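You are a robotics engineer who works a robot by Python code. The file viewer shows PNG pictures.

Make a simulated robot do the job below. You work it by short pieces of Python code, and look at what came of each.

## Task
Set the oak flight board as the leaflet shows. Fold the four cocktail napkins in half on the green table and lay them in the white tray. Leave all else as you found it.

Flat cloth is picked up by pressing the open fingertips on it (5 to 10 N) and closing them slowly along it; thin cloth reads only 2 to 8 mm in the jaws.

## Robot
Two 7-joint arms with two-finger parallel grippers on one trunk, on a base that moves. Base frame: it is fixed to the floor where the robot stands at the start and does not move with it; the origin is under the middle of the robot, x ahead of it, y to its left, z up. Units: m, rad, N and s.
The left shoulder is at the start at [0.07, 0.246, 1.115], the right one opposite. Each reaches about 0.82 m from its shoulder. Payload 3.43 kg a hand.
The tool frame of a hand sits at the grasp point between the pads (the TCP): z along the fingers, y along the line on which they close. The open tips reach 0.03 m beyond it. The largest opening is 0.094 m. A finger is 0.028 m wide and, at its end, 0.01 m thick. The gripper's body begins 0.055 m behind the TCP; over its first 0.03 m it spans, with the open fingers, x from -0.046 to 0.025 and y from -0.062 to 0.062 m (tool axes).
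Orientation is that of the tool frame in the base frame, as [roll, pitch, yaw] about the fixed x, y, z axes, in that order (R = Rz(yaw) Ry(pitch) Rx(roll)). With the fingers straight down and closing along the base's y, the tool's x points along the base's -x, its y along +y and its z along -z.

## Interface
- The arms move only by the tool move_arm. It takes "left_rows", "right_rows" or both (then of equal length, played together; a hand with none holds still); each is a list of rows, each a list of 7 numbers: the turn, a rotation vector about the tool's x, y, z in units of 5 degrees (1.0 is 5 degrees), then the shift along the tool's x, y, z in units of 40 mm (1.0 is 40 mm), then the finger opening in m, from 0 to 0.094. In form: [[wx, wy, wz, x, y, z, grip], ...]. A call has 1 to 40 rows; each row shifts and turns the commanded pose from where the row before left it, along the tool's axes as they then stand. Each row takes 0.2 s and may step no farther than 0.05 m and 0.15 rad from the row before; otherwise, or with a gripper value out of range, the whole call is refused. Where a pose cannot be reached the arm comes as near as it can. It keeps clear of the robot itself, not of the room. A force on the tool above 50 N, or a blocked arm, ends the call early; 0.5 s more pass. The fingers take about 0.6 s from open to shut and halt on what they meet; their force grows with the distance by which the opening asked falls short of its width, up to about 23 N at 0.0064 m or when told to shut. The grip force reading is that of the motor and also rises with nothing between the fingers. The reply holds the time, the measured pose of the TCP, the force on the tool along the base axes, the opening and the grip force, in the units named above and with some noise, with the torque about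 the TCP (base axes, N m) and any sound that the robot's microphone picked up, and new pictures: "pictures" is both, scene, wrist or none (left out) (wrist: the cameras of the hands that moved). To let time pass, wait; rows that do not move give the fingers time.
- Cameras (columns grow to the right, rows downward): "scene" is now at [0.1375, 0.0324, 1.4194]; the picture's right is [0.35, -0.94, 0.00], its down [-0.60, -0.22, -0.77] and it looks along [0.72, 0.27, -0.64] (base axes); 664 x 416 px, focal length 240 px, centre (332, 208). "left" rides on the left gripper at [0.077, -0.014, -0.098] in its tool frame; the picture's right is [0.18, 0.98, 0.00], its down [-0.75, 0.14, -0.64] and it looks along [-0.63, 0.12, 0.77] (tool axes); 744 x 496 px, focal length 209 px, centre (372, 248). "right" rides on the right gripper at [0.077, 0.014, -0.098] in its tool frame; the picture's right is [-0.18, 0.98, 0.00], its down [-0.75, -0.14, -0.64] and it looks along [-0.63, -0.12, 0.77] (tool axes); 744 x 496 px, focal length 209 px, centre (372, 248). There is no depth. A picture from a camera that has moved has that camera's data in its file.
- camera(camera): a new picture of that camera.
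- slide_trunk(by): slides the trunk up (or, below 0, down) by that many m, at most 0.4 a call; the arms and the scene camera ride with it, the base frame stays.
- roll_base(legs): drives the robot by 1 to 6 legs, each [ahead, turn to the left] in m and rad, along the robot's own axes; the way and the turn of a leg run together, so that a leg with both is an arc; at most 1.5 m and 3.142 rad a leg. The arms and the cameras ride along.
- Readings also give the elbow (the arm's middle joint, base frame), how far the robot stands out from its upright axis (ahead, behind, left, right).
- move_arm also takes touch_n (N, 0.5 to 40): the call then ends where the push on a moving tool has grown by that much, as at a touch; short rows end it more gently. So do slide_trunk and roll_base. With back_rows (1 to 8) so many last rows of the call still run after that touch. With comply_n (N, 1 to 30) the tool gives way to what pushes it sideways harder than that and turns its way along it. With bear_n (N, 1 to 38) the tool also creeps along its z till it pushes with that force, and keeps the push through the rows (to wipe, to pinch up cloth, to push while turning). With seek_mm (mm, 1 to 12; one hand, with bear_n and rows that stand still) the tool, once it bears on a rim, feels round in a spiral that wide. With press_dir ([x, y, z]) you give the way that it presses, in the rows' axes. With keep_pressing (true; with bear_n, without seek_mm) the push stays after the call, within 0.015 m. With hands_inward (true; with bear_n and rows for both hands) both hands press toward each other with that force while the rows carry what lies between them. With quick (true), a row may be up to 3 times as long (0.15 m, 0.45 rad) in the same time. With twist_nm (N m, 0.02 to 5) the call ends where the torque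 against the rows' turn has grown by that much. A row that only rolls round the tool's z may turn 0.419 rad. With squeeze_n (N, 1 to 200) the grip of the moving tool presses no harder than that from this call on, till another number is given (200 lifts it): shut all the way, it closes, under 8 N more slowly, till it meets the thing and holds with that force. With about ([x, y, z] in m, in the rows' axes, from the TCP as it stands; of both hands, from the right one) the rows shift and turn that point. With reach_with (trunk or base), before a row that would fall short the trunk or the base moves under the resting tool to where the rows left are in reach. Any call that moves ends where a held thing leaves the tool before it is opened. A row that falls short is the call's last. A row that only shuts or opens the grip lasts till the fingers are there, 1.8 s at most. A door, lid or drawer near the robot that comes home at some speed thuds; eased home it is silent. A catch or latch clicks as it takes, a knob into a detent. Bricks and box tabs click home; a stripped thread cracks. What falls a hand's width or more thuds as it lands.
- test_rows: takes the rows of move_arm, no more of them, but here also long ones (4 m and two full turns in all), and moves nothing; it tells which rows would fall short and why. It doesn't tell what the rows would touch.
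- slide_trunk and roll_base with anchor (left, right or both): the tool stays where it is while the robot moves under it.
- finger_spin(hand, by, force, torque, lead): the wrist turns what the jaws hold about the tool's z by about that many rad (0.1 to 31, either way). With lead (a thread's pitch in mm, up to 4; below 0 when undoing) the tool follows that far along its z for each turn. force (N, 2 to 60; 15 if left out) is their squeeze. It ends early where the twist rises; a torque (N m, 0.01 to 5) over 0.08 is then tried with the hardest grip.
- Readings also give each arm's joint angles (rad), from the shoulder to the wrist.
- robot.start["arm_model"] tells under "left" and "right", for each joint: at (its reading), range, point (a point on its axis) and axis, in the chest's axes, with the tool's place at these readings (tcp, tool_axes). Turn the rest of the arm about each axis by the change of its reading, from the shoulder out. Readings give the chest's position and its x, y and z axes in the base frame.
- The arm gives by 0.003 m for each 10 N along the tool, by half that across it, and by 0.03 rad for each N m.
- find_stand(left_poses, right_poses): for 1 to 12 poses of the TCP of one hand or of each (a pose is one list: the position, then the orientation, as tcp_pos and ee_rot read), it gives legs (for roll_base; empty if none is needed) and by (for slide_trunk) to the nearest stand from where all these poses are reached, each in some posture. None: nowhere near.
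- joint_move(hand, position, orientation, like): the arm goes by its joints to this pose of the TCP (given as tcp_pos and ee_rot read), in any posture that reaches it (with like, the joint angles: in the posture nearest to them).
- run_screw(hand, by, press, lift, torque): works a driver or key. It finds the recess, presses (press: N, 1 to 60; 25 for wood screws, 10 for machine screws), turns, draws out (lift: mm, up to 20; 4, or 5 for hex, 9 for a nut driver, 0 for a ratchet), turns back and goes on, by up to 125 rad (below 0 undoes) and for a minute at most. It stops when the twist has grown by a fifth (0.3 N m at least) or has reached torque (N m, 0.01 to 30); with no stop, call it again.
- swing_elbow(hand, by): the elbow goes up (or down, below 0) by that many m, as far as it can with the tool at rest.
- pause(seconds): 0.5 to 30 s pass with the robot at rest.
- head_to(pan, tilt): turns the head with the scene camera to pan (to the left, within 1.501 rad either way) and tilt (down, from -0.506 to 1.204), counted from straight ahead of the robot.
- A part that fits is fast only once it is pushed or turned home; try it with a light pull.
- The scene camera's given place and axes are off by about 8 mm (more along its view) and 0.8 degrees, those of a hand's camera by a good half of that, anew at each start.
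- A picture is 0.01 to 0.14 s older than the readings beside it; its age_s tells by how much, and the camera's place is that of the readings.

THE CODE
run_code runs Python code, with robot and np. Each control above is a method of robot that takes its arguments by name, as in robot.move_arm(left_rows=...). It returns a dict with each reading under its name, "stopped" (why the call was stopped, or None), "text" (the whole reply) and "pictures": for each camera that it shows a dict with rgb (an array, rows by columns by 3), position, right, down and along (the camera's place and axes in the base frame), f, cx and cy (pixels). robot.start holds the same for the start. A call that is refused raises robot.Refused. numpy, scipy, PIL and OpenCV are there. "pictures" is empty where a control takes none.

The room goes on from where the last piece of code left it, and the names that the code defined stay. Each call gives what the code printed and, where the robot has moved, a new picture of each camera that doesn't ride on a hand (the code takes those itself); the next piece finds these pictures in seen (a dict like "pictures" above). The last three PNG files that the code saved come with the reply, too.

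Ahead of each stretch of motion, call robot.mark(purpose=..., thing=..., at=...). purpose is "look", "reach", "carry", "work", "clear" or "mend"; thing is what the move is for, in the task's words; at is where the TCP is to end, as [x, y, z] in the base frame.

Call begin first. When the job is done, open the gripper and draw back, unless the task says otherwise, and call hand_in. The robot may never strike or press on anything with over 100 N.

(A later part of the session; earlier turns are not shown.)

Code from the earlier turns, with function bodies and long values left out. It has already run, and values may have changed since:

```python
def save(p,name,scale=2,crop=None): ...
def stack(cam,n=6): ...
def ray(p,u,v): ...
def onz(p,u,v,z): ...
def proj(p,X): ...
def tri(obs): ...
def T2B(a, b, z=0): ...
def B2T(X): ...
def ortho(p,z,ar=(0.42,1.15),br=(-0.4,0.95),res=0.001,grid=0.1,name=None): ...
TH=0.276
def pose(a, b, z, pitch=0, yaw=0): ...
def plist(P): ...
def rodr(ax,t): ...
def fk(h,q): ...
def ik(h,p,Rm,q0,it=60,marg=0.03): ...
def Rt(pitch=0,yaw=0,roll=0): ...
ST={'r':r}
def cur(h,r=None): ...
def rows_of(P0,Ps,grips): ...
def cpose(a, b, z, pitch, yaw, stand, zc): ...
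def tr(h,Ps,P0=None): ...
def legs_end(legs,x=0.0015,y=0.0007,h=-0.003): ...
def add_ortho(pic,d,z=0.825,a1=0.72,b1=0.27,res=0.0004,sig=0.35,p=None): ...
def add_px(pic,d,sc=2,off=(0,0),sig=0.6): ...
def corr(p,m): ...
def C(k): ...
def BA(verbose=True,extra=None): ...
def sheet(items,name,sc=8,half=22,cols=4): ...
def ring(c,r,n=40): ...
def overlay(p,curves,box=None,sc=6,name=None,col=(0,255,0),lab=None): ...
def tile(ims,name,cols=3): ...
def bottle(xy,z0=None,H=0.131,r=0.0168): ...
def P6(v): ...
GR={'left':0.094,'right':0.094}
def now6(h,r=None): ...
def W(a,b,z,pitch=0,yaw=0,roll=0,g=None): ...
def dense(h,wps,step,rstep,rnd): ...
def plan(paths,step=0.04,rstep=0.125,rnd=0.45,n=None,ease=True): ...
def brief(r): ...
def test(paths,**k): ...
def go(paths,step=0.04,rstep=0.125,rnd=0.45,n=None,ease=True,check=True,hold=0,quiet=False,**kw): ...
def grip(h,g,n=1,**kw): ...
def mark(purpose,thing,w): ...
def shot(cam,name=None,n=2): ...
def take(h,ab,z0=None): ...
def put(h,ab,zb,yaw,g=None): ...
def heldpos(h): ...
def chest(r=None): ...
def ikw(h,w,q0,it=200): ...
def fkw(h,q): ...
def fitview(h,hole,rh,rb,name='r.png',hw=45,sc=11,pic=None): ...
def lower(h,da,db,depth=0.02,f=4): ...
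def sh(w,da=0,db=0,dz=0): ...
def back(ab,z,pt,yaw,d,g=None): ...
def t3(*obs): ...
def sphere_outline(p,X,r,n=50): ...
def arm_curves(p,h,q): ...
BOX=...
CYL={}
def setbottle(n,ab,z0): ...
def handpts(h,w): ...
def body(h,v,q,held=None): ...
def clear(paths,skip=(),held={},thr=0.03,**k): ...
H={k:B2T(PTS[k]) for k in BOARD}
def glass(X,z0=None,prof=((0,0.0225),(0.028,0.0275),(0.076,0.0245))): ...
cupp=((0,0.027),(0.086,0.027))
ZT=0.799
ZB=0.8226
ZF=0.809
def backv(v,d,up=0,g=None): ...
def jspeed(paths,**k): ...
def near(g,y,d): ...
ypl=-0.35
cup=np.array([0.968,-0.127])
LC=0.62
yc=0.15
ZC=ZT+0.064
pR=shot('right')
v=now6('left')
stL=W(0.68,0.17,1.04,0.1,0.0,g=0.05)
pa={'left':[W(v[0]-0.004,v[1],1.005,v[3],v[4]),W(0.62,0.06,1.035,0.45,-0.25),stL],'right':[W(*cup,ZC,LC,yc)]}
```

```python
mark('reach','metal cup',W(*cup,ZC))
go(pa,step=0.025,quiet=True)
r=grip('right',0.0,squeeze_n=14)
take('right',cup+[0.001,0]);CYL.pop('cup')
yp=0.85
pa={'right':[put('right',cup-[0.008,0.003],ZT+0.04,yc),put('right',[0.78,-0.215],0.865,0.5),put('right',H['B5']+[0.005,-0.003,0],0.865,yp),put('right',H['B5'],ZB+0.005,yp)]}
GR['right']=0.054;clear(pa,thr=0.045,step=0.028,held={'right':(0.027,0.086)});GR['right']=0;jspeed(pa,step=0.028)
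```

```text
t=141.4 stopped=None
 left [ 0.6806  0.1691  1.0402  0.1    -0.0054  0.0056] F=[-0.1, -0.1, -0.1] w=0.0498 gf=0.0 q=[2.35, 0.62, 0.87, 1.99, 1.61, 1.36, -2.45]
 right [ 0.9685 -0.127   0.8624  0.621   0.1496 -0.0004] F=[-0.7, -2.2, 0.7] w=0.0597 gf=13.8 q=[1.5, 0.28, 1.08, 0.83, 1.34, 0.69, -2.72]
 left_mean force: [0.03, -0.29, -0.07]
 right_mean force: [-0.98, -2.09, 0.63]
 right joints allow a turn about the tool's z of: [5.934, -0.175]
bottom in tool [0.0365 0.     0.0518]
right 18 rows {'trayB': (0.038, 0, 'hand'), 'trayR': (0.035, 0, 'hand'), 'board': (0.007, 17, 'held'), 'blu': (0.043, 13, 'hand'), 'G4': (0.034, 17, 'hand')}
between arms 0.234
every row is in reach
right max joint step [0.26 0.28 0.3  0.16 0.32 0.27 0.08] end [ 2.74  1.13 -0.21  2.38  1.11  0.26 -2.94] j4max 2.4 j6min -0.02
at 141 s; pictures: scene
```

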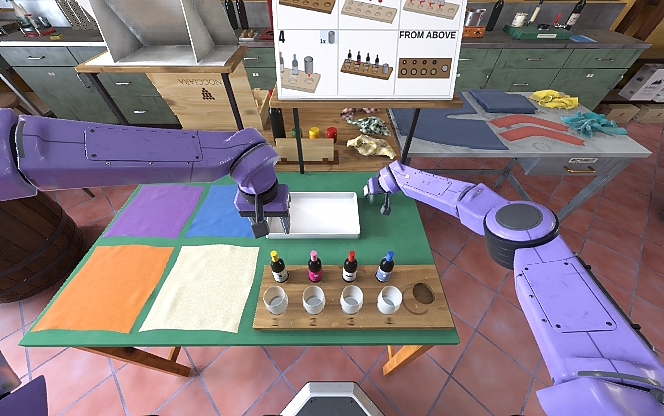

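```python
pR=shot('right');overlay(pR,glass(T2B(*cup),prof=cupp),box=(250,70,500,320),sc=3.5,name='r.png')
yp=0.3;DB=0.055
w1=[put('right',cup-[0.008,0.003],ZT+0.04,yc),put('right',[0.80,-0.21],0.865,0.25),put('right',[0.68,-0.217],0.865,yp)]
pa={'right':w1+[sh(put('right',H['B5']+[0.003,0,0],0.86,yp),-DB),sh(put('right',H['B5'],ZF,yp),-DB)]}
jspeed(pa,step=0.028);test(pa,step=0.028)
pa={'right':w1}
GR['right']=0.058;clear({'right':w1+[put('right',H['B5']+[0.003,0,0],0.86,yp),put('right',H['B5'],ZF+0.02,yp)]},thr=0.045,step=0.028,held={'right':(0.029,0.086)});GR['right']=0
```

```text
right max joint step [0.08 0.09 0.04 0.17 0.1  0.06 0.11] end [ 1.94  1.31  0.64  2.32  0.37  0.84 -2.21] j4max 2.37 j6min 0.69
16 rows: every row is in reach
right 17 rows {'trayB': (0.038, 0, 'hand'), 'trayR': (0.033, 0, 'hand'), 'board': (0.008, 16, 'held'), 'blu': (0.043, 13, 'hand'), 'G4': (0.034, 16, 'hand')}
between arms 0.233
right hand would fall short: row 15 (row 15: joint 4 at its end (1 is at the shoulder); short by 0.008 m and 0.0 rad; the last pose is in reach with the trunk moved by 0.05 m; with reach_with the robot looks for a place from which the rows are in reach)
at 141 s; pictures: scene, r.png
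```

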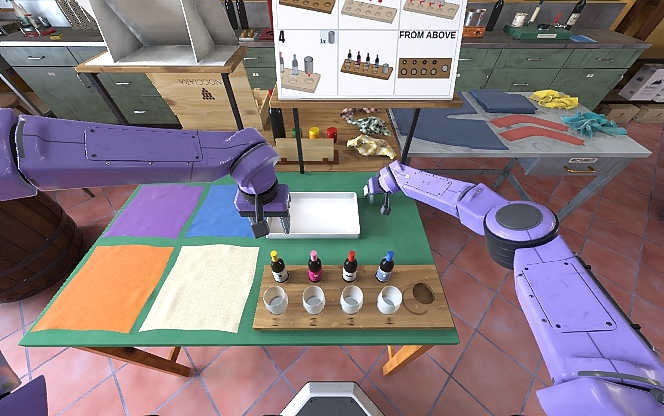

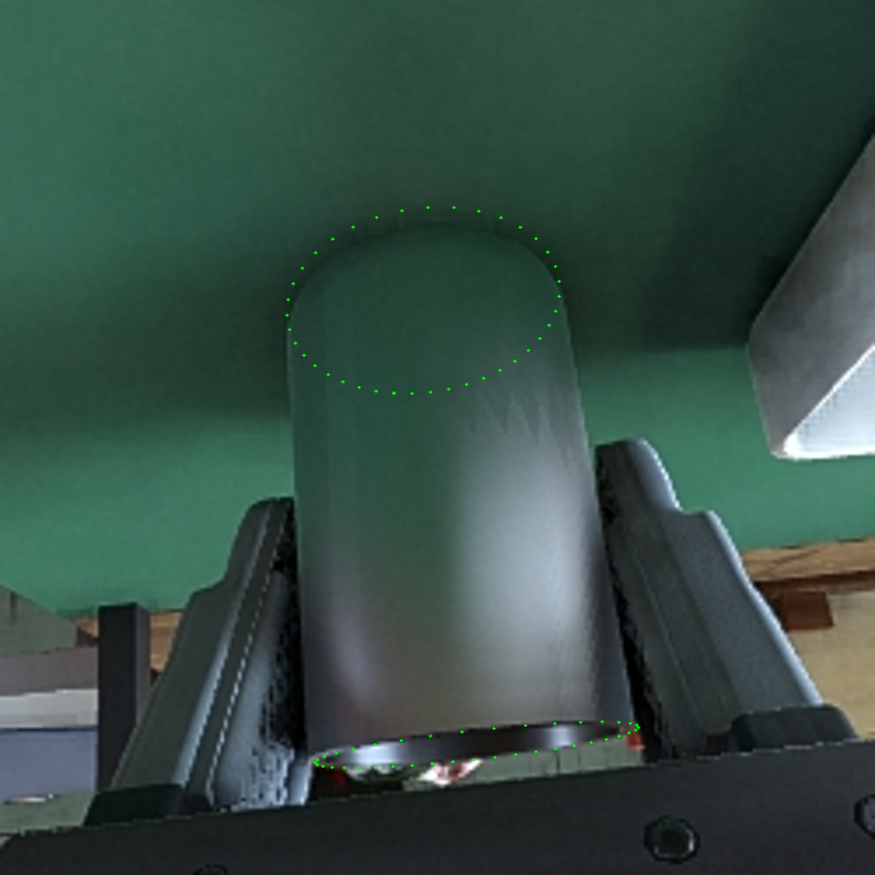

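```python
mark('carry','metal cup',put('right',H['B5'],ZF,yp))
go(pa,step=0.028,quiet=True)
r=robot.roll_base(legs=[[-DB,0.0]]);ST['r']=r;print(B2T(r['chest position']))
go({'right':[put('right',H['B5'],0.848,yp),put('right',H['B5'],ZB+0.005,yp)]},step=0.015)
p=fitview('right','B5',0.0298,0.0272,'r.png',hw=80,sc=5.5)
```

```text
[0.1621 0.0339 1.1775]
t=147.6 stopped=None
 left [ 0.6256  0.1691  1.0403  0.099  -0.0054  0.0056] F=[-0.5, 0.1, 0.3] w=0.0498 gf=0.0 q=[2.35, 0.62, 0.87, 1.99, 1.61, 1.36, -2.44]
 right [ 0.6071 -0.2152  0.89    0.621   0.2986  0.0036] F=[-0.9, -2.1, -0.1] w=0.0597 gf=14.2 q=[1.98, 1.35, 0.67, 2.34, 0.44, 0.87, -2.29]
 right joints allow a turn about the tool's z of: [5.411, -3.316]
held [ 0.6075 -0.2149  0.8266] hole [ 0.606  -0.2152  0.8226]
at 148 s; pictures: scene, r.png
```

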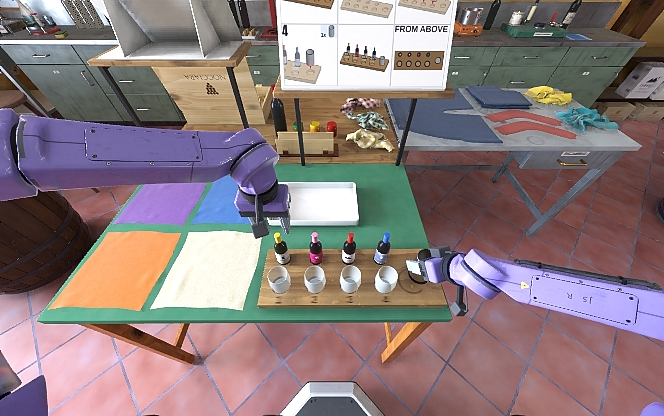

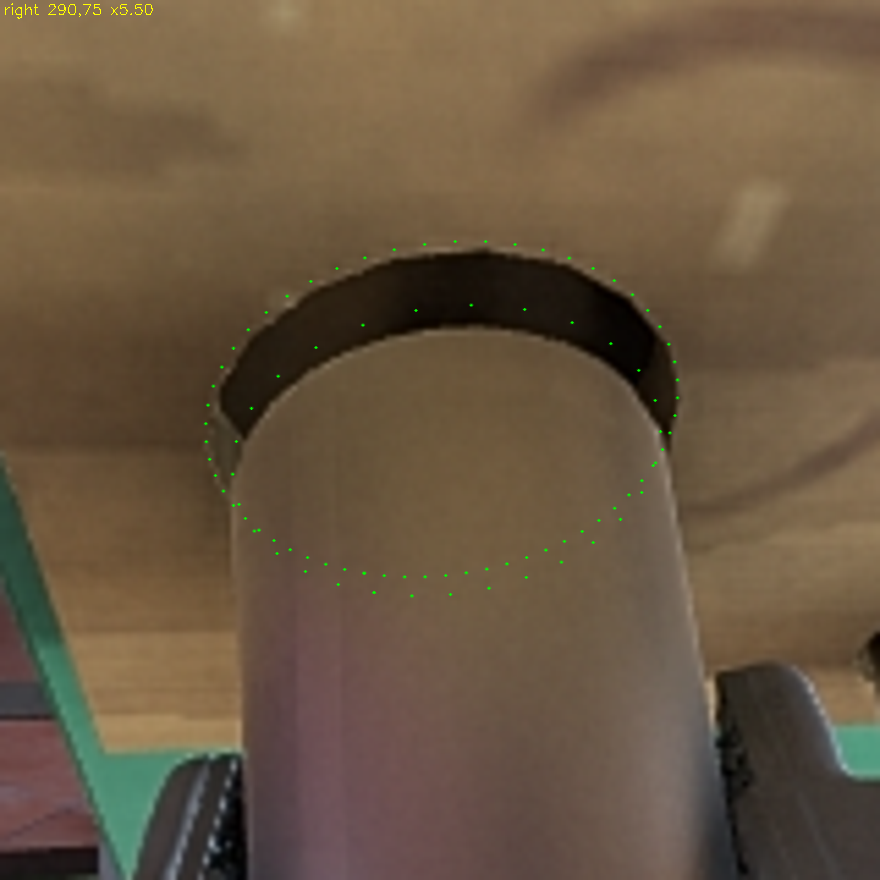

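```python
f=np.array([np.cos(yp),np.sin(yp)]);l=np.array([-f[1],f[0]]);d=-0.0024*f-0.0005*l
r=lower('right',d[0],d[1],0.024,f=4)
p=fitview('right','B5',0.0298,0.0272,'r.png',hw=80,sc=4)
```

```text
t=150.1 stopped=stopped in row 9 (right hand): the force on the tool changed by as much as was asked; the commanded pose now lies on the row's line, as far along as the tool got
 left [ 0.6258  0.1693  1.04    0.098  -0.0054  0.0056] F=[-0.2, 0.1, 0.1] w=0.0498 gf=0.0 q=[2.35, 0.62, 0.87, 1.99, 1.61, 1.36, -2.44]
 right [ 0.6059 -0.2162  0.8711  0.621   0.2966  0.0036] F=[-1.2, -0.9, -0.4] w=0.0594 gf=12.9 q=[1.92, 1.32, 0.66, 2.31, 0.37, 0.83, -2.21]
 right joints allow a turn about the tool's z of: [5.411, -3.142]
 stopped in row 9 (right hand): the force on the tool changed by as much as was asked; the commanded pose now lies on the row's line, as far along as the tool got
foot [ 0.6063 -0.2159  0.8077]
held [ 0.6063 -0.2159  0.8077] hole [ 0.606  -0.2152  0.8226]
at 150 s; pictures: scene, r.png
```

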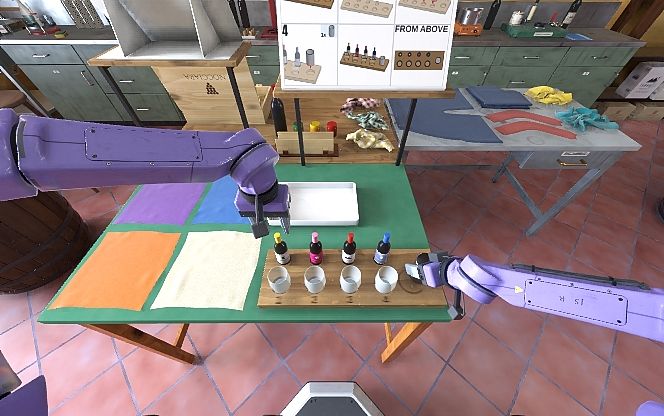

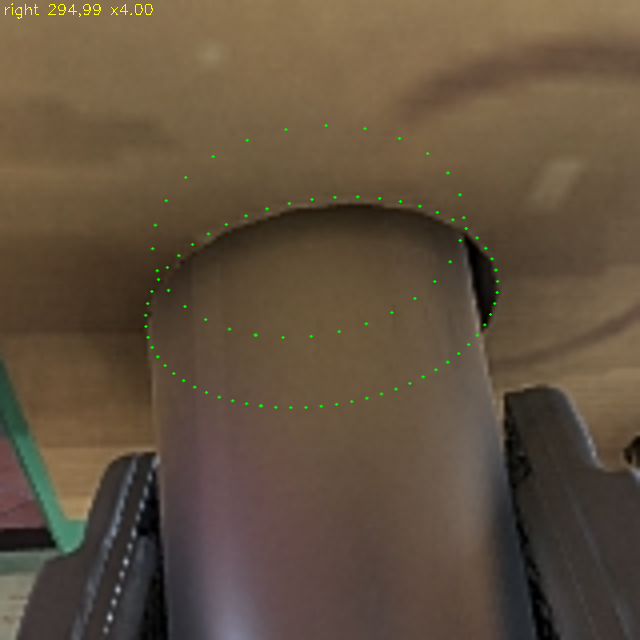

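```python
v=now6('right')
CYL['cup']=(*H['B5'][:2],0.028,ZF+0.086)
stR=W(0.626,-0.10,1.04,0.1,0.0,g=0.05)
mark('clear','metal cup',stR)
r=grip('right',0.08)
pa={'right':[W(v[0],v[1],0.96,v[3]-0.1,v[4]),W(v[0]+0.005,v[1]+0.01,1.025,0.35,0.2),stR]}
clear(pa,thr=0.04,step=0.025);jspeed(pa,step=0.025)
go(pa,step=0.025)
s9=shot('scene','s9',4);save(s9,'a.png',5,(230,170,480,330))
```

```text
t=150.8 stopped=None
 left [ 0.6257  0.1692  1.0402  0.1    -0.0054  0.0056] F=[0.0, 0.1, 0.4] w=0.0498 gf=0.1 q=[2.35, 0.62, 0.87, 1.99, 1.61, 1.36, -2.44]
 right [ 0.6054 -0.2164  0.8718  0.621   0.2966  0.0036] F=[-1.2, -2.0, 0.7] w=0.0804 gf=0.1 q=[1.92, 1.32, 0.66, 2.32, 0.38, 0.84, -2.22]
 left_mean force: [-0.02, 0.12, 0.2]
 right_mean force: [-1.14, -1.81, 0.14]
 right joints allow a turn about the tool's z of: [5.411, -3.142]
right 12 rows {'board': (0.032, 0, 'hand'), 'G4': (0.024, 0, 'hand'), 'cup': (0.011, 0, 'hand')}
between arms 0.144
every row is in reach
right max joint step [0.09 0.12 0.05 0.08 0.12 0.1  0.12] end [ 2.19  0.7   1.04  1.99  1.44  1.51 -2.45] j4max 2.39 j6min 0.84
t=153.7 stopped=None
 left [ 0.6255  0.169   1.0403  0.1    -0.0054  0.0056] F=[-0.1, 0.2, 0.1] w=0.0498 gf=0.0 q=[2.35, 0.62, 0.87, 1.99, 1.61, 1.36, -2.44]
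 right [ 0.6255 -0.0995  1.0396  0.098   0.0046 -0.0066] F=[-0.3, -0.1, 0.5] w=0.0497 gf=0.0 q=[2.19, 0.7, 1.05, 1.99, 1.43, 1.51, -2.45]
 right joints allow a turn about the tool's z of: [6.283, -0.524]
at 154 s; pictures: scene, a.png
```

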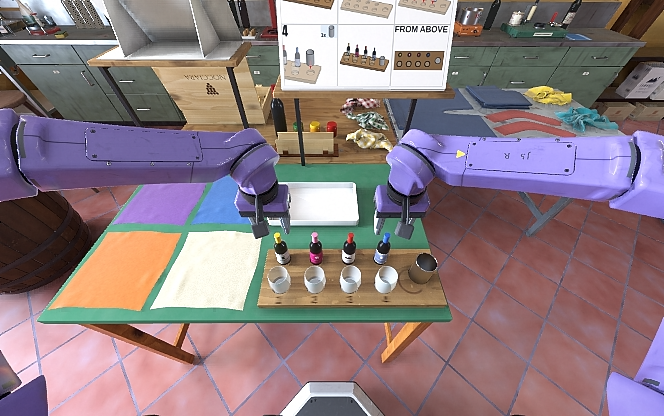

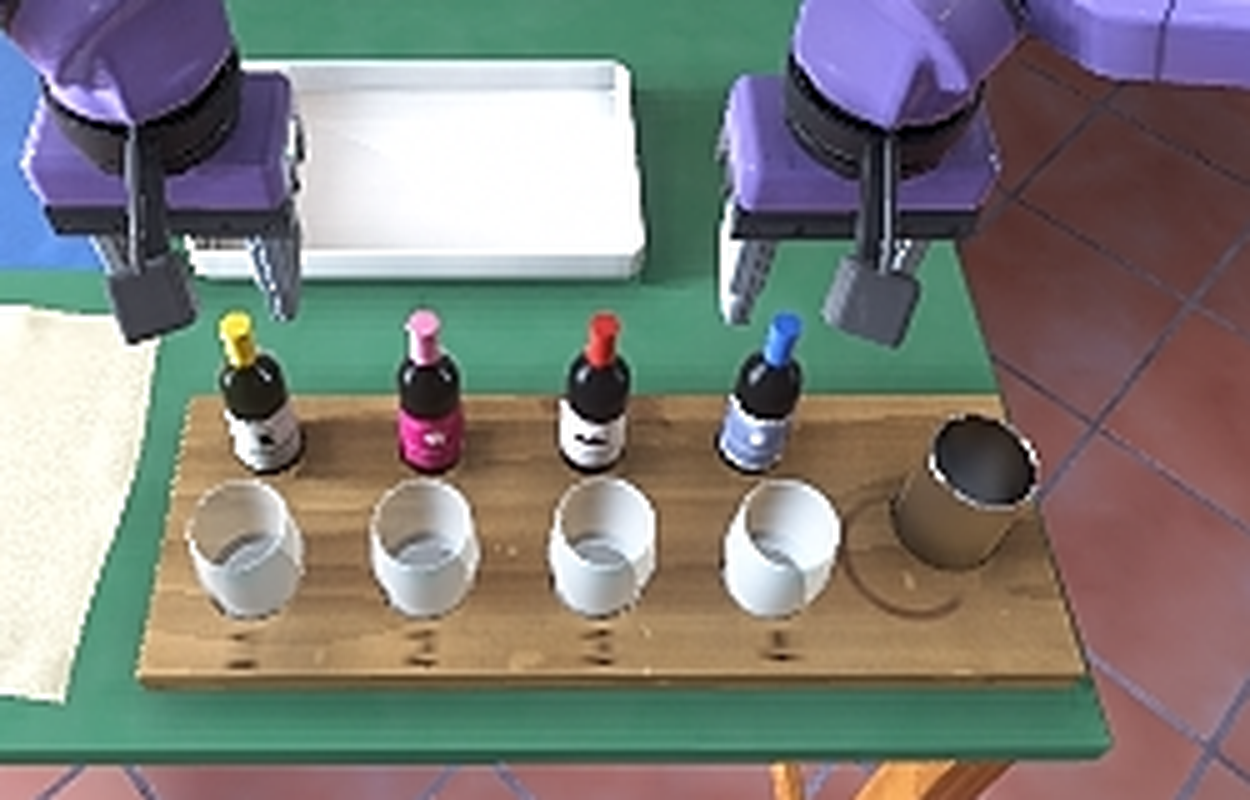

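```python
def Wt(h,a,b,zt,lean=0,g=None,dyaw=0):
    # fingertip middle at (a,b,zt); camera on the far side; lean>0: fingers point away from the robot
    yaw=(np.pi if h=='left' else -np.pi)+dyaw
    return W(a-0.03*np.sin(lean)*np.cos(dyaw),b-0.03*np.sin(lean)*np.sin(dyaw),zt+0.03*np.cos(lean),-lean,yaw,g=g)
def wrist_d(h,w,base,zc=1.176):
    p,Rm=P6(w);X=B2T(p-0.19*Rm.apply([0,0,1]));a0,b0,th=base;y=0.246 if h=='left' else -0.246
    S=np.array([a0+0.07*np.cos(th)-y*np.sin(th),b0+0.07*np.sin(th)+y*np.cos(th),zc]);return np.linalg.norm(X-S)
def foldpath(bc,aF,aN,l0,l1):
    out={}
    for h,s in[('left',1),('right',-1)]:
        am=(aF+aN)/2
        out[h]=[Wt(h,aF-0.012,bc+s*0.093,ZT+0.04,l0),Wt(h,aF-0.012,bc+s*0.093,ZT,l0),Wt(h,aF-0.012,bc+s*0.075,ZT,l0),Wt(h,am+0.014,bc+s*0.075,ZT+0.09,(l0+l1)/2),Wt(h,aN+0.04,bc+s*0.075,ZT+0.01,l1),Wt(h,aN+0.04,bc+s*0.093,ZT+0.05,l1)]
    return out
def creasepath(bc,ac,l0):
    return {h:[Wt(h,ac-0.012,bc+s*0.093,ZT+0.04,l0),Wt(h,ac-0.012,bc+s*0.093,ZT,l0),Wt(h,ac-0.012,bc+s*0.075,ZT,l0),Wt(h,max(ac-0.05,0.72),bc+s*0.075,ZT+0.175,l0)] for h,s in[('left',1),('right',-1)]}
def traypath(l0,l1):
    return {h:[Wt(h,0.835,0.096+s*0.075,ZT+0.175,l0),Wt(h,0.835,0.096+s*0.075,ZT+0.11,l0),Wt(h,0.942,0.096+s*0.075,ZT+0.012,l1),Wt(h,0.942,0.096+s*0.093,ZT+0.05,l1)] for h,s in[('left',1),('right',-1)]}
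def rng(pa,base,zc=1.176):
    d=[wrist_d(h,w,base,zc) for h in pa for w in pa[h]];return round(min(d),3),round(max(d),3)
for base in[(0.17,0.52,0),(0.2,0.52,0),(0.22,0.50,0)]:
    print(base,'cream',rng(foldpath(0.395,0.768,0.516,0.1,0.35),base),'orange',rng(foldpath(0.668,0.768,0.515,0.1,0.35),base))
for a0,b0 in[(0.33,0.36),(0.35,0.38),(0.37,0.40)]:
  for th in[-0.35,-0.2,0,0.2,0.35]:
    base=(a0,b0,th);print(base,'tray',rng(traypath(0.2,0.45),base),'blue',rng(foldpath(0.394,1.053,0.803,0.4,0.5),base),'purple',rng(foldpath(0.669,1.051,0.801,0.4,0.5),base),'creamc',rng(creasepath(0.395,0.64,0),base),'orangec',rng(creasepath(0.668,0.64,0),base),'purplec',rng(creasepath(0.668,0.925,0.2),base))
```

```text
(0.17, 0.52, 0) cream (np.float64(0.27), np.float64(0.597)) orange (np.float64(0.268), np.float64(0.609))
(0.2, 0.52, 0) cream (np.float64(0.244), np.float64(0.573)) orange (np.float64(0.242), np.float64(0.585))
(0.22, 0.5, 0) cream (np.float64(0.23), np.float64(0.546)) orange (np.float64(0.225), np.float64(0.581))
(0.33, 0.36, -0.35) tray (np.float64(0.487), np.float64(0.567)) blue (np.float64(0.301), np.float64(0.701)) purple (np.float64(0.348), np.float64(0.826)) creamc (np.float64(0.204), np.float64(0.462)) orangec (np.float64(0.27), np.float64(0.637)) purplec (np.float64(0.393), np.float64(0.759))
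(0.33, 0.36, -0.2) tray (np.float64(0.45), np.float64(0.6)) blue (np.float64(0.335), np.float64(0.666)) purple (np.float64(0.363), np.float64(0.796)) creamc (np.float64(0.237), np.float64(0.429)) orangec (np.float64(0.277), np.float64(0.613)) purplec (np.float64(0.414), np.float64(0.731))
(0.33, 0.36, 0) tray (np.float64(0.402), np.float64(0.645)) blue (np.float64(0.382), np.float64(0.617)) purple (np.float64(0.394), np.float64(0.753)) creamc (np.float64(0.282), np.float64(0.381)) orangec (np.float64(0.299), np.float64(0.576)) purplec (np.float64(0.453), np.float64(0.69))
(0.33, 0.36, 0.2) tray (np.float64(0.362), np.float64(0.687)) blue (np.float64(0.361), np.float64(0.647)) purple (np.float64(0.434), np.float64(0.706)) creamc (np.float64(0.274), np.float64(0.398)) orangec (np.float64(0.335), np.float64(0.535)) purplec (np.float64(0.498), np.float64(0.645))
(0.33, 0.36, 0.35) tray (np.float64(0.338), np.float64(0.715)) blue (np.float64(0.326), np.float64(0.683)) purple (np.float64(0.468), np.float64(0.681)) creamc (np.float64(0.24), np.float64(0.434)) orangec (np.float64(0.368), np.float64(0.502)) purplec (np.float64(0.536), np.float64(0.609))
(0.35, 0.38, -0.35) tray (np.float64(0.472), np.float64(0.566)) blue (np.float64(0.29), np.float64(0.676)) purple (np.float64(0.322), np.float64(0.798)) creamc (np.float64(0.2), np.float64(0.435)) orangec (np.float64(0.246), np.float64(0.609)) purplec (np.float64(0.366), np.float64(0.731))
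(0.35, 0.38, -0.2) tray (np.float64(0.434), np.float64(0.601)) blue (np.float64(0.325), np.float64(0.641)) purple (np.float64(0.337), np.float64(0.769)) creamc (np.float64(0.232), np.float64(0.401)) orangec (np.float64(0.251), np.float64(0.585)) purplec (np.float64(0.389), np.float64(0.703))
(0.35, 0.38, 0) tray (np.float64(0.388), np.float64(0.645)) blue (np.float64(0.372), np.float64(0.593)) purple (np.float64(0.369), np.float64(0.726)) creamc (np.float64(0.276), np.float64(0.353)) orangec (np.float64(0.274), np.float64(0.549)) purplec (np.float64(0.428), np.float64(0.662))
(0.35, 0.38, 0.2) tray (np.float64(0.35), np.float64(0.686)) blue (np.float64(0.336), np.float64(0.633)) purple (np.float64(0.41), np.float64(0.679)) creamc (np.float64(0.248), np.float64(0.388)) orangec (np.float64(0.31), np.float64(0.508)) purplec (np.float64(0.474), np.float64(0.617))
(0.35, 0.38, 0.35) tray (np.float64(0.329), np.float64(0.713)) blue (np.float64(0.301), np.float64(0.669)) purple (np.float64(0.444), np.float64(0.658)) creamc (np.float64(0.216), np.float64(0.423)) orangec (np.float64(0.343), np.float64(0.474)) purplec (np.float64(0.512), np.float64(0.582))
(0.37, 0.4, -0.35) tray (np.float64(0.457), np.float64(0.57)) blue (np.float64(0.282), np.float64(0.652)) purple (np.float64(0.297), np.float64(0.771)) creamc (np.float64(0.199), np.float64(0.408)) orangec (np.float64(0.221), np.float64(0.58)) purplec (np.float64(0.34), np.float64(0.704))
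(0.37, 0.4, -0.2) tray (np.float64(0.42), np.float64(0.604)) blue (np.float64(0.316), np.float64(0.617)) purple (np.float64(0.312), np.float64(0.741)) creamc (np.float64(0.23), np.float64(0.374)) orangec (np.float64(0.227), np.float64(0.557)) purplec (np.float64(0.363), np.float64(0.676))
(0.37, 0.4, 0) tray (np.float64(0.376), np.float64(0.647)) blue (np.float64(0.358), np.float64(0.572)) purple (np.float64(0.345), np.float64(0.698)) creamc (np.float64(0.266), np.float64(0.331)) orangec (np.float64(0.25), np.float64(0.521)) purplec (np.float64(0.403), np.float64(0.635))
(0.37, 0.4, 0.2) tray (np.float64(0.34), np.float64(0.686)) blue (np.float64(0.311), np.float64(0.62)) purple (np.float64(0.386), np.float64(0.652)) creamc (np.float64(0.224), np.float64(0.379)) orangec (np.float64(0.286), np.float64(0.481)) purplec (np.float64(0.45), np.float64(0.59))
(0.37, 0.4, 0.35) tray (np.float64(0.321), np.float64(0.712)) blue (np.float64(0.277), np.float64(0.656)) purple (np.float64(0.421), np.float64(0.636)) creamc (np.float64(0.193), np.float64(0.413)) orangec (np.float64(0.318), np.float64(0.448)) purplec (np.float64(0.488), np.float64(0.555))
at 154 s; pictures: none, as the robot has not moved
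```

```python
print('cabinet base',B2T(onz(C('R2'),300/2,535/2,0)),B2T(onz(C('R2'),30/2,478/2,0)),B2T(onz(C('L2'),1050/2,520/2,0)))
print('left leg foot',B2T(onz(C('s3'),378/2,748/2,0)),B2T(onz(C('s9'),194,363,0)),B2T(onz(C('s2'),392/2,500/2,0)))
print('barrel foot',[B2T(onz(C('L1'),u/2,v/2,0)) for u,v in[(1055,470),(1100,410),(1190,390)]])
r=ST['r'];c,A=chest();print('elbows',[A.T@(np.array(r[h+'_elbow'])-c) for h in['left','right']],r['stands out'])
def base_now(r=None):
    c,A=chest(r);t=B2T(c);return t[0],t[1],np.arctan2(A[1,0],A[0,0])-TH
def sweep(legs,thr=0.08):
    a0,b0,h0=base_now();pts=[];labs=[]
    for h in['left','right']:
        X,lab=body(h,np.r_[now6(h),GR[h]],np.array(ST['r'][h+'_joint angles']));pts.append(X);labs+=[h+' '+l for l in lab]
    X=np.vstack(pts);rel=(X[:,:2]-[a0,b0])@np.array([[np.cos(h0),-np.sin(h0)],[np.sin(h0),np.cos(h0)]]);best={};x,y,h=a0,b0,h0;ext=[9,-9,9,-9]
    for l,t in legs:
        for i in range(20):
            x,y,h=legs_end([[l/20,t/20]],x,y,h);Y=X.copy();Y[:,:2]=rel@np.array([[np.cos(h),np.sin(h)],[-np.sin(h),np.cos(h)]])+[x,y]
            ext=[min(ext[0],(Y[:,0]-Y[:,3]).min()),max(ext[1],(Y[:,0]+Y[:,3]).max()),min(ext[2],(Y[:,1]-Y[:,3]).min()),max(ext[3],(Y[:,1]+Y[:,3]).max())]
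            for n,(lo,hi) in BOX.items():
                d=np.linalg.norm(np.maximum(0,np.maximum(np.array(lo)-Y[:,:3],Y[:,:3]-np.array(hi))),axis=1)-Y[:,3];j=d.argmin()
                if d[j]<best.get(n,(9,))[0]: best[n]=(round(float(d[j]),3),labs[j])
            for n,(a,b,rr,zt) in CYL.items():
                d=np.hypot(np.maximum(0,np.hypot(Y[:,0]-a,Y[:,1]-b)-rr),np.maximum(0,Y[:,2]-zt))-Y[:,3];j=d.argmin()
                if d[j]<best.get(n,(9,))[0]: best[n]=(round(float(d[j]),3),labs[j])
    print('end',np.round([x,y,h],3),'extent',np.round(ext,2),{n:v for n,v in best.items() if v[0]<thr})
legs=[[0,np.pi/2],[0.216,0],[0.198*np.pi/2,-np.pi/2]]
sweep(legs)
```

```text
cabinet base [-0.7595  1.2027  0.    ] [-0.7463  1.9598  0.    ] [-0.7103  0.4829  0.    ]
left leg foot [0.5167 0.7518 0.    ] [0.5113 0.7445 0.    ] [0.5128 0.7444 0.    ]
barrel foot [array([1.2429, 1.7745, 0.    ]), array([0.9908, 1.7589, 0.    ]), array([0.8733, 1.9964, 0.    ])]
elbows [array([0.26  , 0.3958, 0.1612]), array([ 0.2727, -0.4118,  0.1264])] [0.5, 0.27, 0.47, 0.49]
end [ 0.364  0.447 -0.002] extent [-0.3   0.86 -0.42  0.96] {'redneck': (0.061, 'right hand'), 'pinkneck': (0.061, 'right hand'), 'yelneck': (0.061, 'right hand'), 'bluneck': (0.061, 'right hand')}
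at 154 s; pictures: none, as the robot has not moved
```

```python
legs=[[0,float(np.pi/2)],[0.216,0],[float(0.195*np.pi/2),float(-np.pi/2)]]
mark('reach','cream napkin',W(0.53,0.30,0.83))
robot.head_to(pan=0.0,tilt=1.05)
r=robot.roll_base(legs=legs);ST['r']=r;brief(r);print(np.round(base_now(),3))
s10=shot('scene','s10',4);save(s10,'a.png',2)
ortho(s10,ZT,ar=(0.47,1.1),br=(-0.1,0.85),res=0.0007,grid=0.05,name='b.png');
```

```text
t=164.7 stopped=None
 left [0.8154 0.5867 1.0403 0.099  0.0036 0.0056] F=[-0.1, 0.3, -0.2] w=0.0498 gf=0.1 q=[2.35, 0.62, 0.87, 1.99, 1.61, 1.36, -2.44]
 right [ 0.8181  0.3181  1.0389  0.099   0.0066 -0.0066] F=[-0.5, -0.1, 0.6] w=0.0497 gf=0.0 q=[2.19, 0.7, 1.04, 1.98, 1.43, 1.51, -2.44]
 cut short: leg 3
[0.357 0.448 0.007]
at 165 s; pictures: scene, a.png, b.png
```

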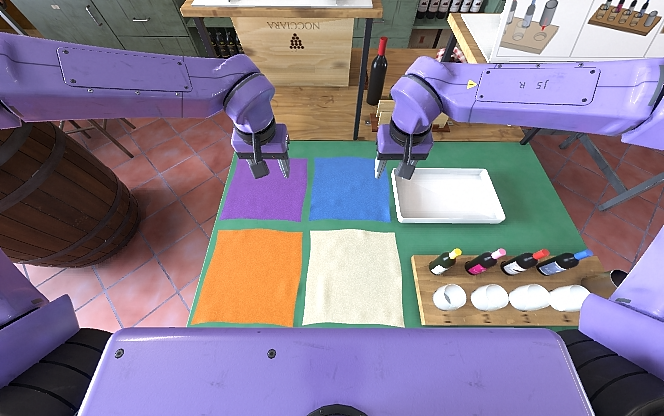

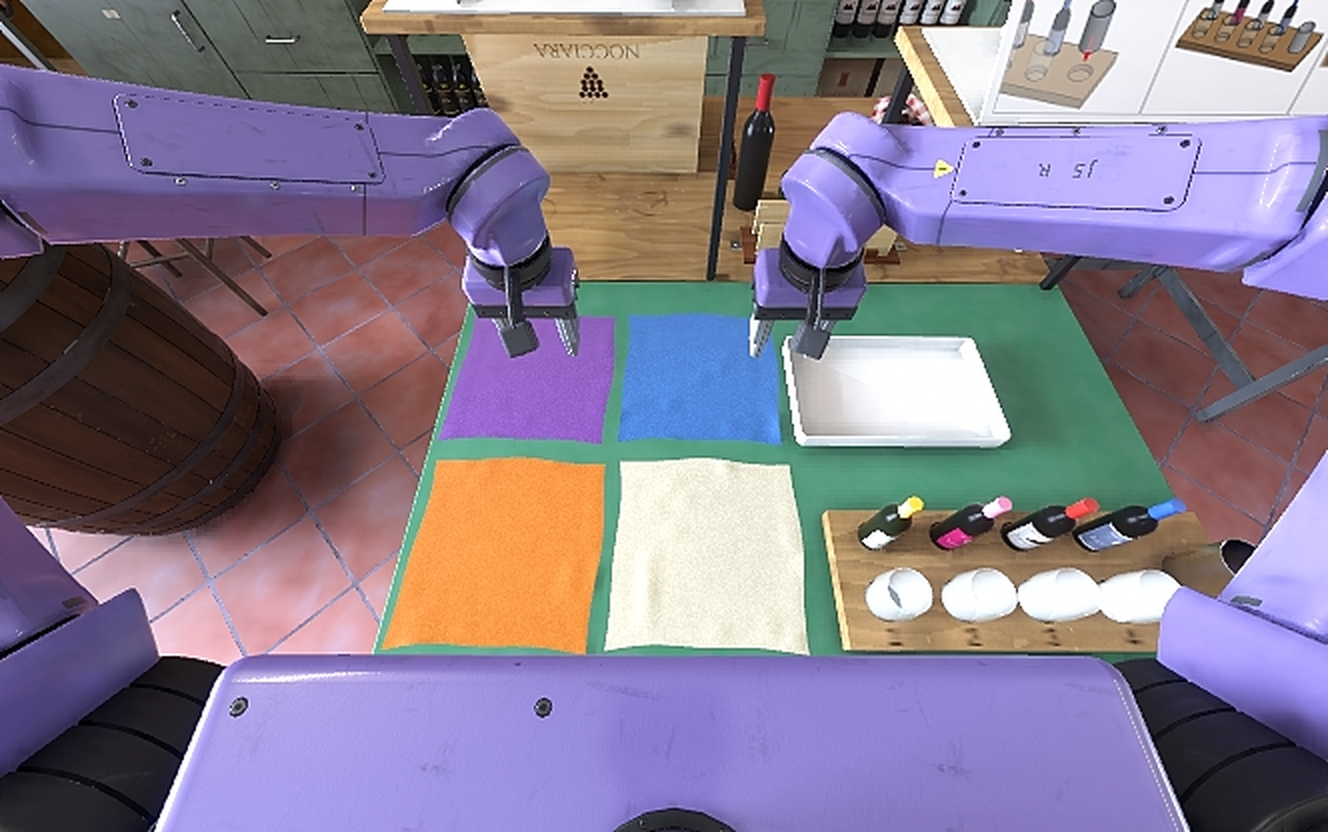

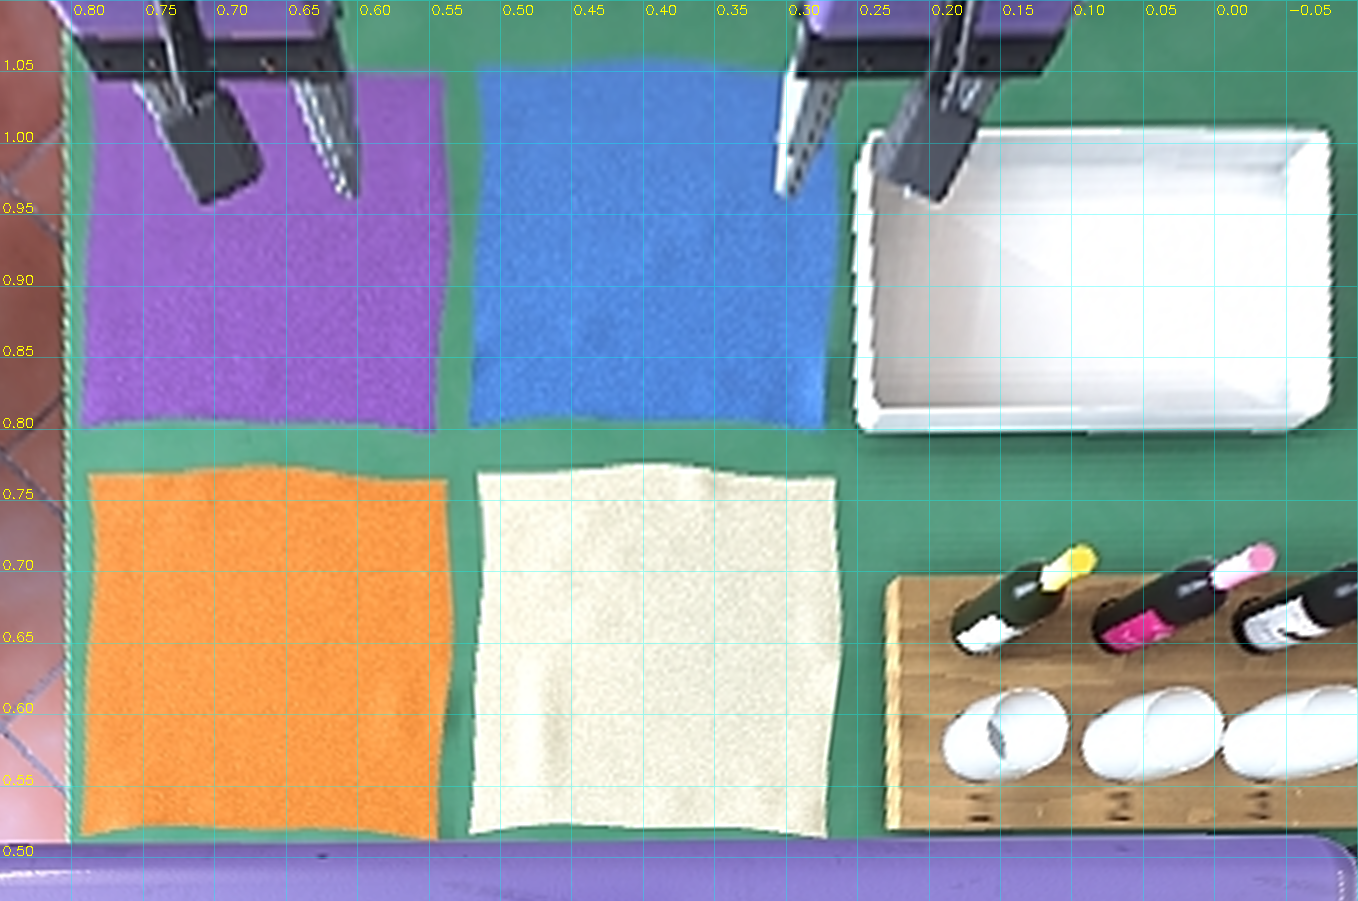

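```python
print(r['text'])
pL=shot('left','L7');pR=shot('right','R8');save(pL,'l.png',1.5);save(pR,'r.png',1.5)
```

```text
t: 164.7
left_tcp_pos: [0.6247, 0.7867, 1.0403]
left_ee_rot: [3.136, 0.099, -2.862]
left_ft_force: [-0.1, 0.3, -0.2]
left_wrist_torque: [-0.03, -0.04, -0.02]
left_width: 0.0498
left_grasp_force: 0.1
left_joint angles: [2.351, 0.62, 0.867, 1.993, 1.611, 1.356, -2.443]
left_elbow: [0.36, 0.981, 1.339]
right_tcp_pos: [0.7005, 0.529, 1.0389]
right_ee_rot: [-3.135, 0.099, -2.859]
right_ft_force: [-0.5, -0.1, 0.6]
right_wrist_torque: [0.02, -0.07, 0.0]
right_width: 0.0497
right_grasp_force: 0.0
right_joint angles: [2.189, 0.695, 1.045, 1.984, 1.429, 1.511, -2.442]
right_elbow: [0.598, 0.209, 1.304]
trunk travel left (down, up): [-0.758, 0.082]
robot x, y, heading: [0.2172, 0.5251, 0.284]
stands out: [0.5, 0.27, 0.47, 0.49]
chest position: [0.221, 0.5281, 1.1777]
chest axes: [[0.9604, 0.2788, -0.0002], [-0.2788, 0.9604, 0.0004], [0.0003, -0.0003, 1.0]]
head pan, tilt: [0.002, 1.049]
cut short: leg 3
at 165 s; pictures: l.png, r.png
```

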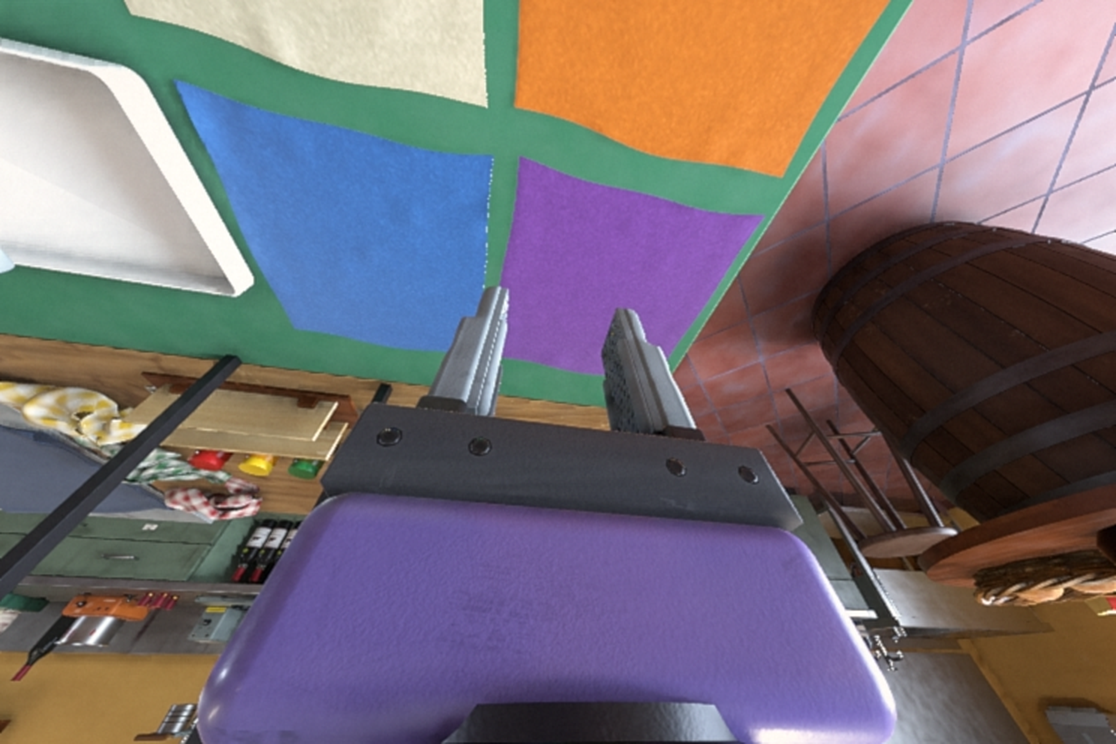

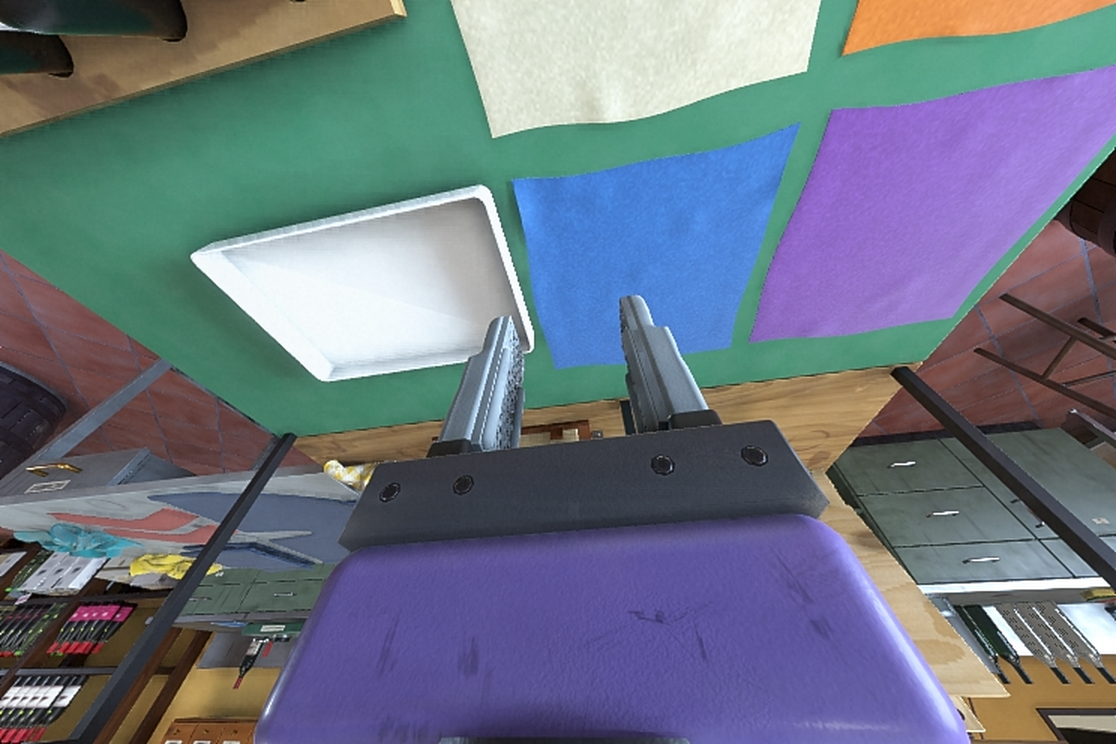

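```python
SG={'left':1,'right':-1}
def tipnow(h):
    p,Rm=cur(h);return B2T(p+Rm.apply([0,0,0.03]))
def lowz(lean): return ZT+0.014*abs(np.sin(lean))
G0=0.038;INS=0.030;SH=0.012
pin={'left':(0.526,0.522-INS),'right':(0.522,0.272+INS)}
end={'left':(0.769,0.516),'right':(0.765,0.266)}
l0=-0.42;l1=-0.6
pa={h:[W(0.76,0.42+SG[h]*0.165,1.0,0,SG[h]*np.pi/2,g=G0),Wt(h,0.62,pin[h][1]+SG[h]*0.015,0.90,-0.3),Wt(h,*pin[h],lowz(l0)+0.025,l0)] for h in SG}
clear(pa,thr=0.06,step=0.035,rstep=0.135);jspeed(pa,step=0.035,rstep=0.135)
pf={h:pa[h]+[Wt(h,*pin[h],lowz(l0),l0),Wt(h,pin[h][0],pin[h][1]-SG[h]*SH,lowz(l0),l0),Wt(h,0.625,pin[h][1]-SG[h]*SH,ZT+0.09,-0.5),Wt(h,0.74,pin[h][1]-SG[h]*SH,ZT+0.012,l1)] for h in SG}
t=robot.test_rows(**{h+'_rows':rows_of(cur(h),[P6(w) for w in pf[h]],[0.04]*len(pf[h])) for h in SG});print(t['text'])
print([round(wrist_d(h,w,base_now()),3) for h in SG for w in pf[h]])
```

```text
left 28 rows {}
right 28 rows {'board': (0.043, 26, 'hand'), 'yel': (0.053, 20, 'hand'), 'yelneck': (0.048, 24, 'hand'), 'G3': (0.039, 27, 'hand')}
between arms 0.066
every row is in reach
left max joint step [0.07 0.06 0.02 0.03 0.04 0.07 0.18] end [1.87 0.21 0.86 2.29 1.67 0.9  1.43] j4max 2.29 j6min 0.9
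right max joint step [0.08 0.05 0.04 0.04 0.05 0.06 0.17] end [1.61 0.86 0.92 2.48 1.14 1.37 1.15] j4max 2.48 j6min 1.37
every row is in reach
[np.float64(0.353), np.float64(0.327), np.float64(0.314), np.float64(0.326), np.float64(0.334), np.float64(0.385), np.float64(0.522), np.float64(0.336), np.float64(0.278), np.float64(0.254), np.float64(0.27), np.float64(0.274), np.float64(0.336), np.float64(0.486)]
at 165 s; pictures: scene
```

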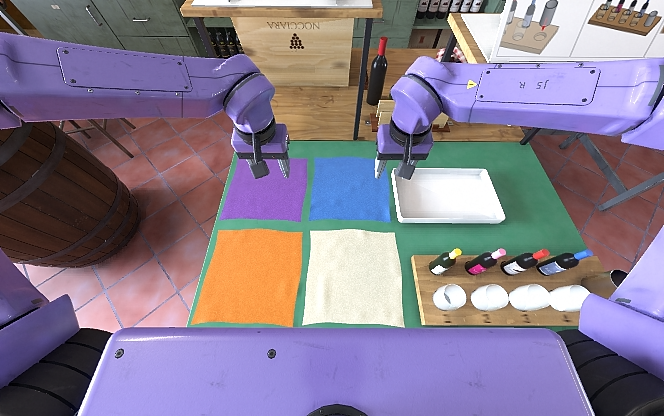

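```python
l0=-0.36
mark('reach','cream napkin',Wt('right',*pin['right'],ZT,l0))
r=robot.slide_trunk(by=0.04);ST['r']=r
pa={h:[W(0.76,0.42+SG[h]*0.165,1.02,0,SG[h]*np.pi/2,g=G0),Wt(h,0.62,pin[h][1]+SG[h]*0.015,0.90,-0.3),Wt(h,*pin[h],lowz(l0)+0.02,l0)] for h in SG}
clear(pa,thr=0.05,step=0.035,rstep=0.135);jspeed(pa,step=0.035,rstep=0.135)
go(pa,step=0.035,rstep=0.135)
pL=shot('left','L8');pR=shot('right','R9');save(pL,'l.png',2);save(pR,'r.png',2)
print(tipnow('left'),tipnow('right'))
```

```text
left 29 rows {}
right 29 rows {'board': (0.042, 27, 'hand'), 'yelneck': (0.047, 24, 'hand'), 'G3': (0.038, 28, 'hand')}
between arms 0.066
every row is in reach
left max joint step [0.06 0.06 0.03 0.02 0.07 0.07 0.18] end [1.74 0.17 0.81 2.23 1.43 0.88 1.58] j4max 2.24 j6min 0.88
right max joint step [0.08 0.04 0.04 0.03 0.08 0.05 0.17] end [1.47 0.84 0.88 2.44 0.93 1.32 1.24] j4max 2.44 j6min 1.32
t=172.6 stopped=None
 left [0.5358 0.4921 0.8522 0.36   3.1396 0.0056] F=[-0.3, -0.6, 1.4] w=0.0378 gf=0.0 q=[1.73, 0.18, 0.81, 2.24, 1.41, 0.89, 1.58]
 right [ 0.5317  0.3022  0.8526  0.361  -3.1456  0.0036] F=[0.1, 0.4, 0.1] w=0.0377 gf=0.0 q=[1.48, 0.83, 0.88, 2.44, 0.93, 1.32, 1.24]
 left joints allow a turn about the tool's z of: [4.538, -2.967]
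 right joints allow a turn about the tool's z of: [3.316, -4.538]
[0.5252 0.492  0.8241] [0.5211 0.3021 0.8245]
at 173 s; pictures: scene, l.png, r.png
```

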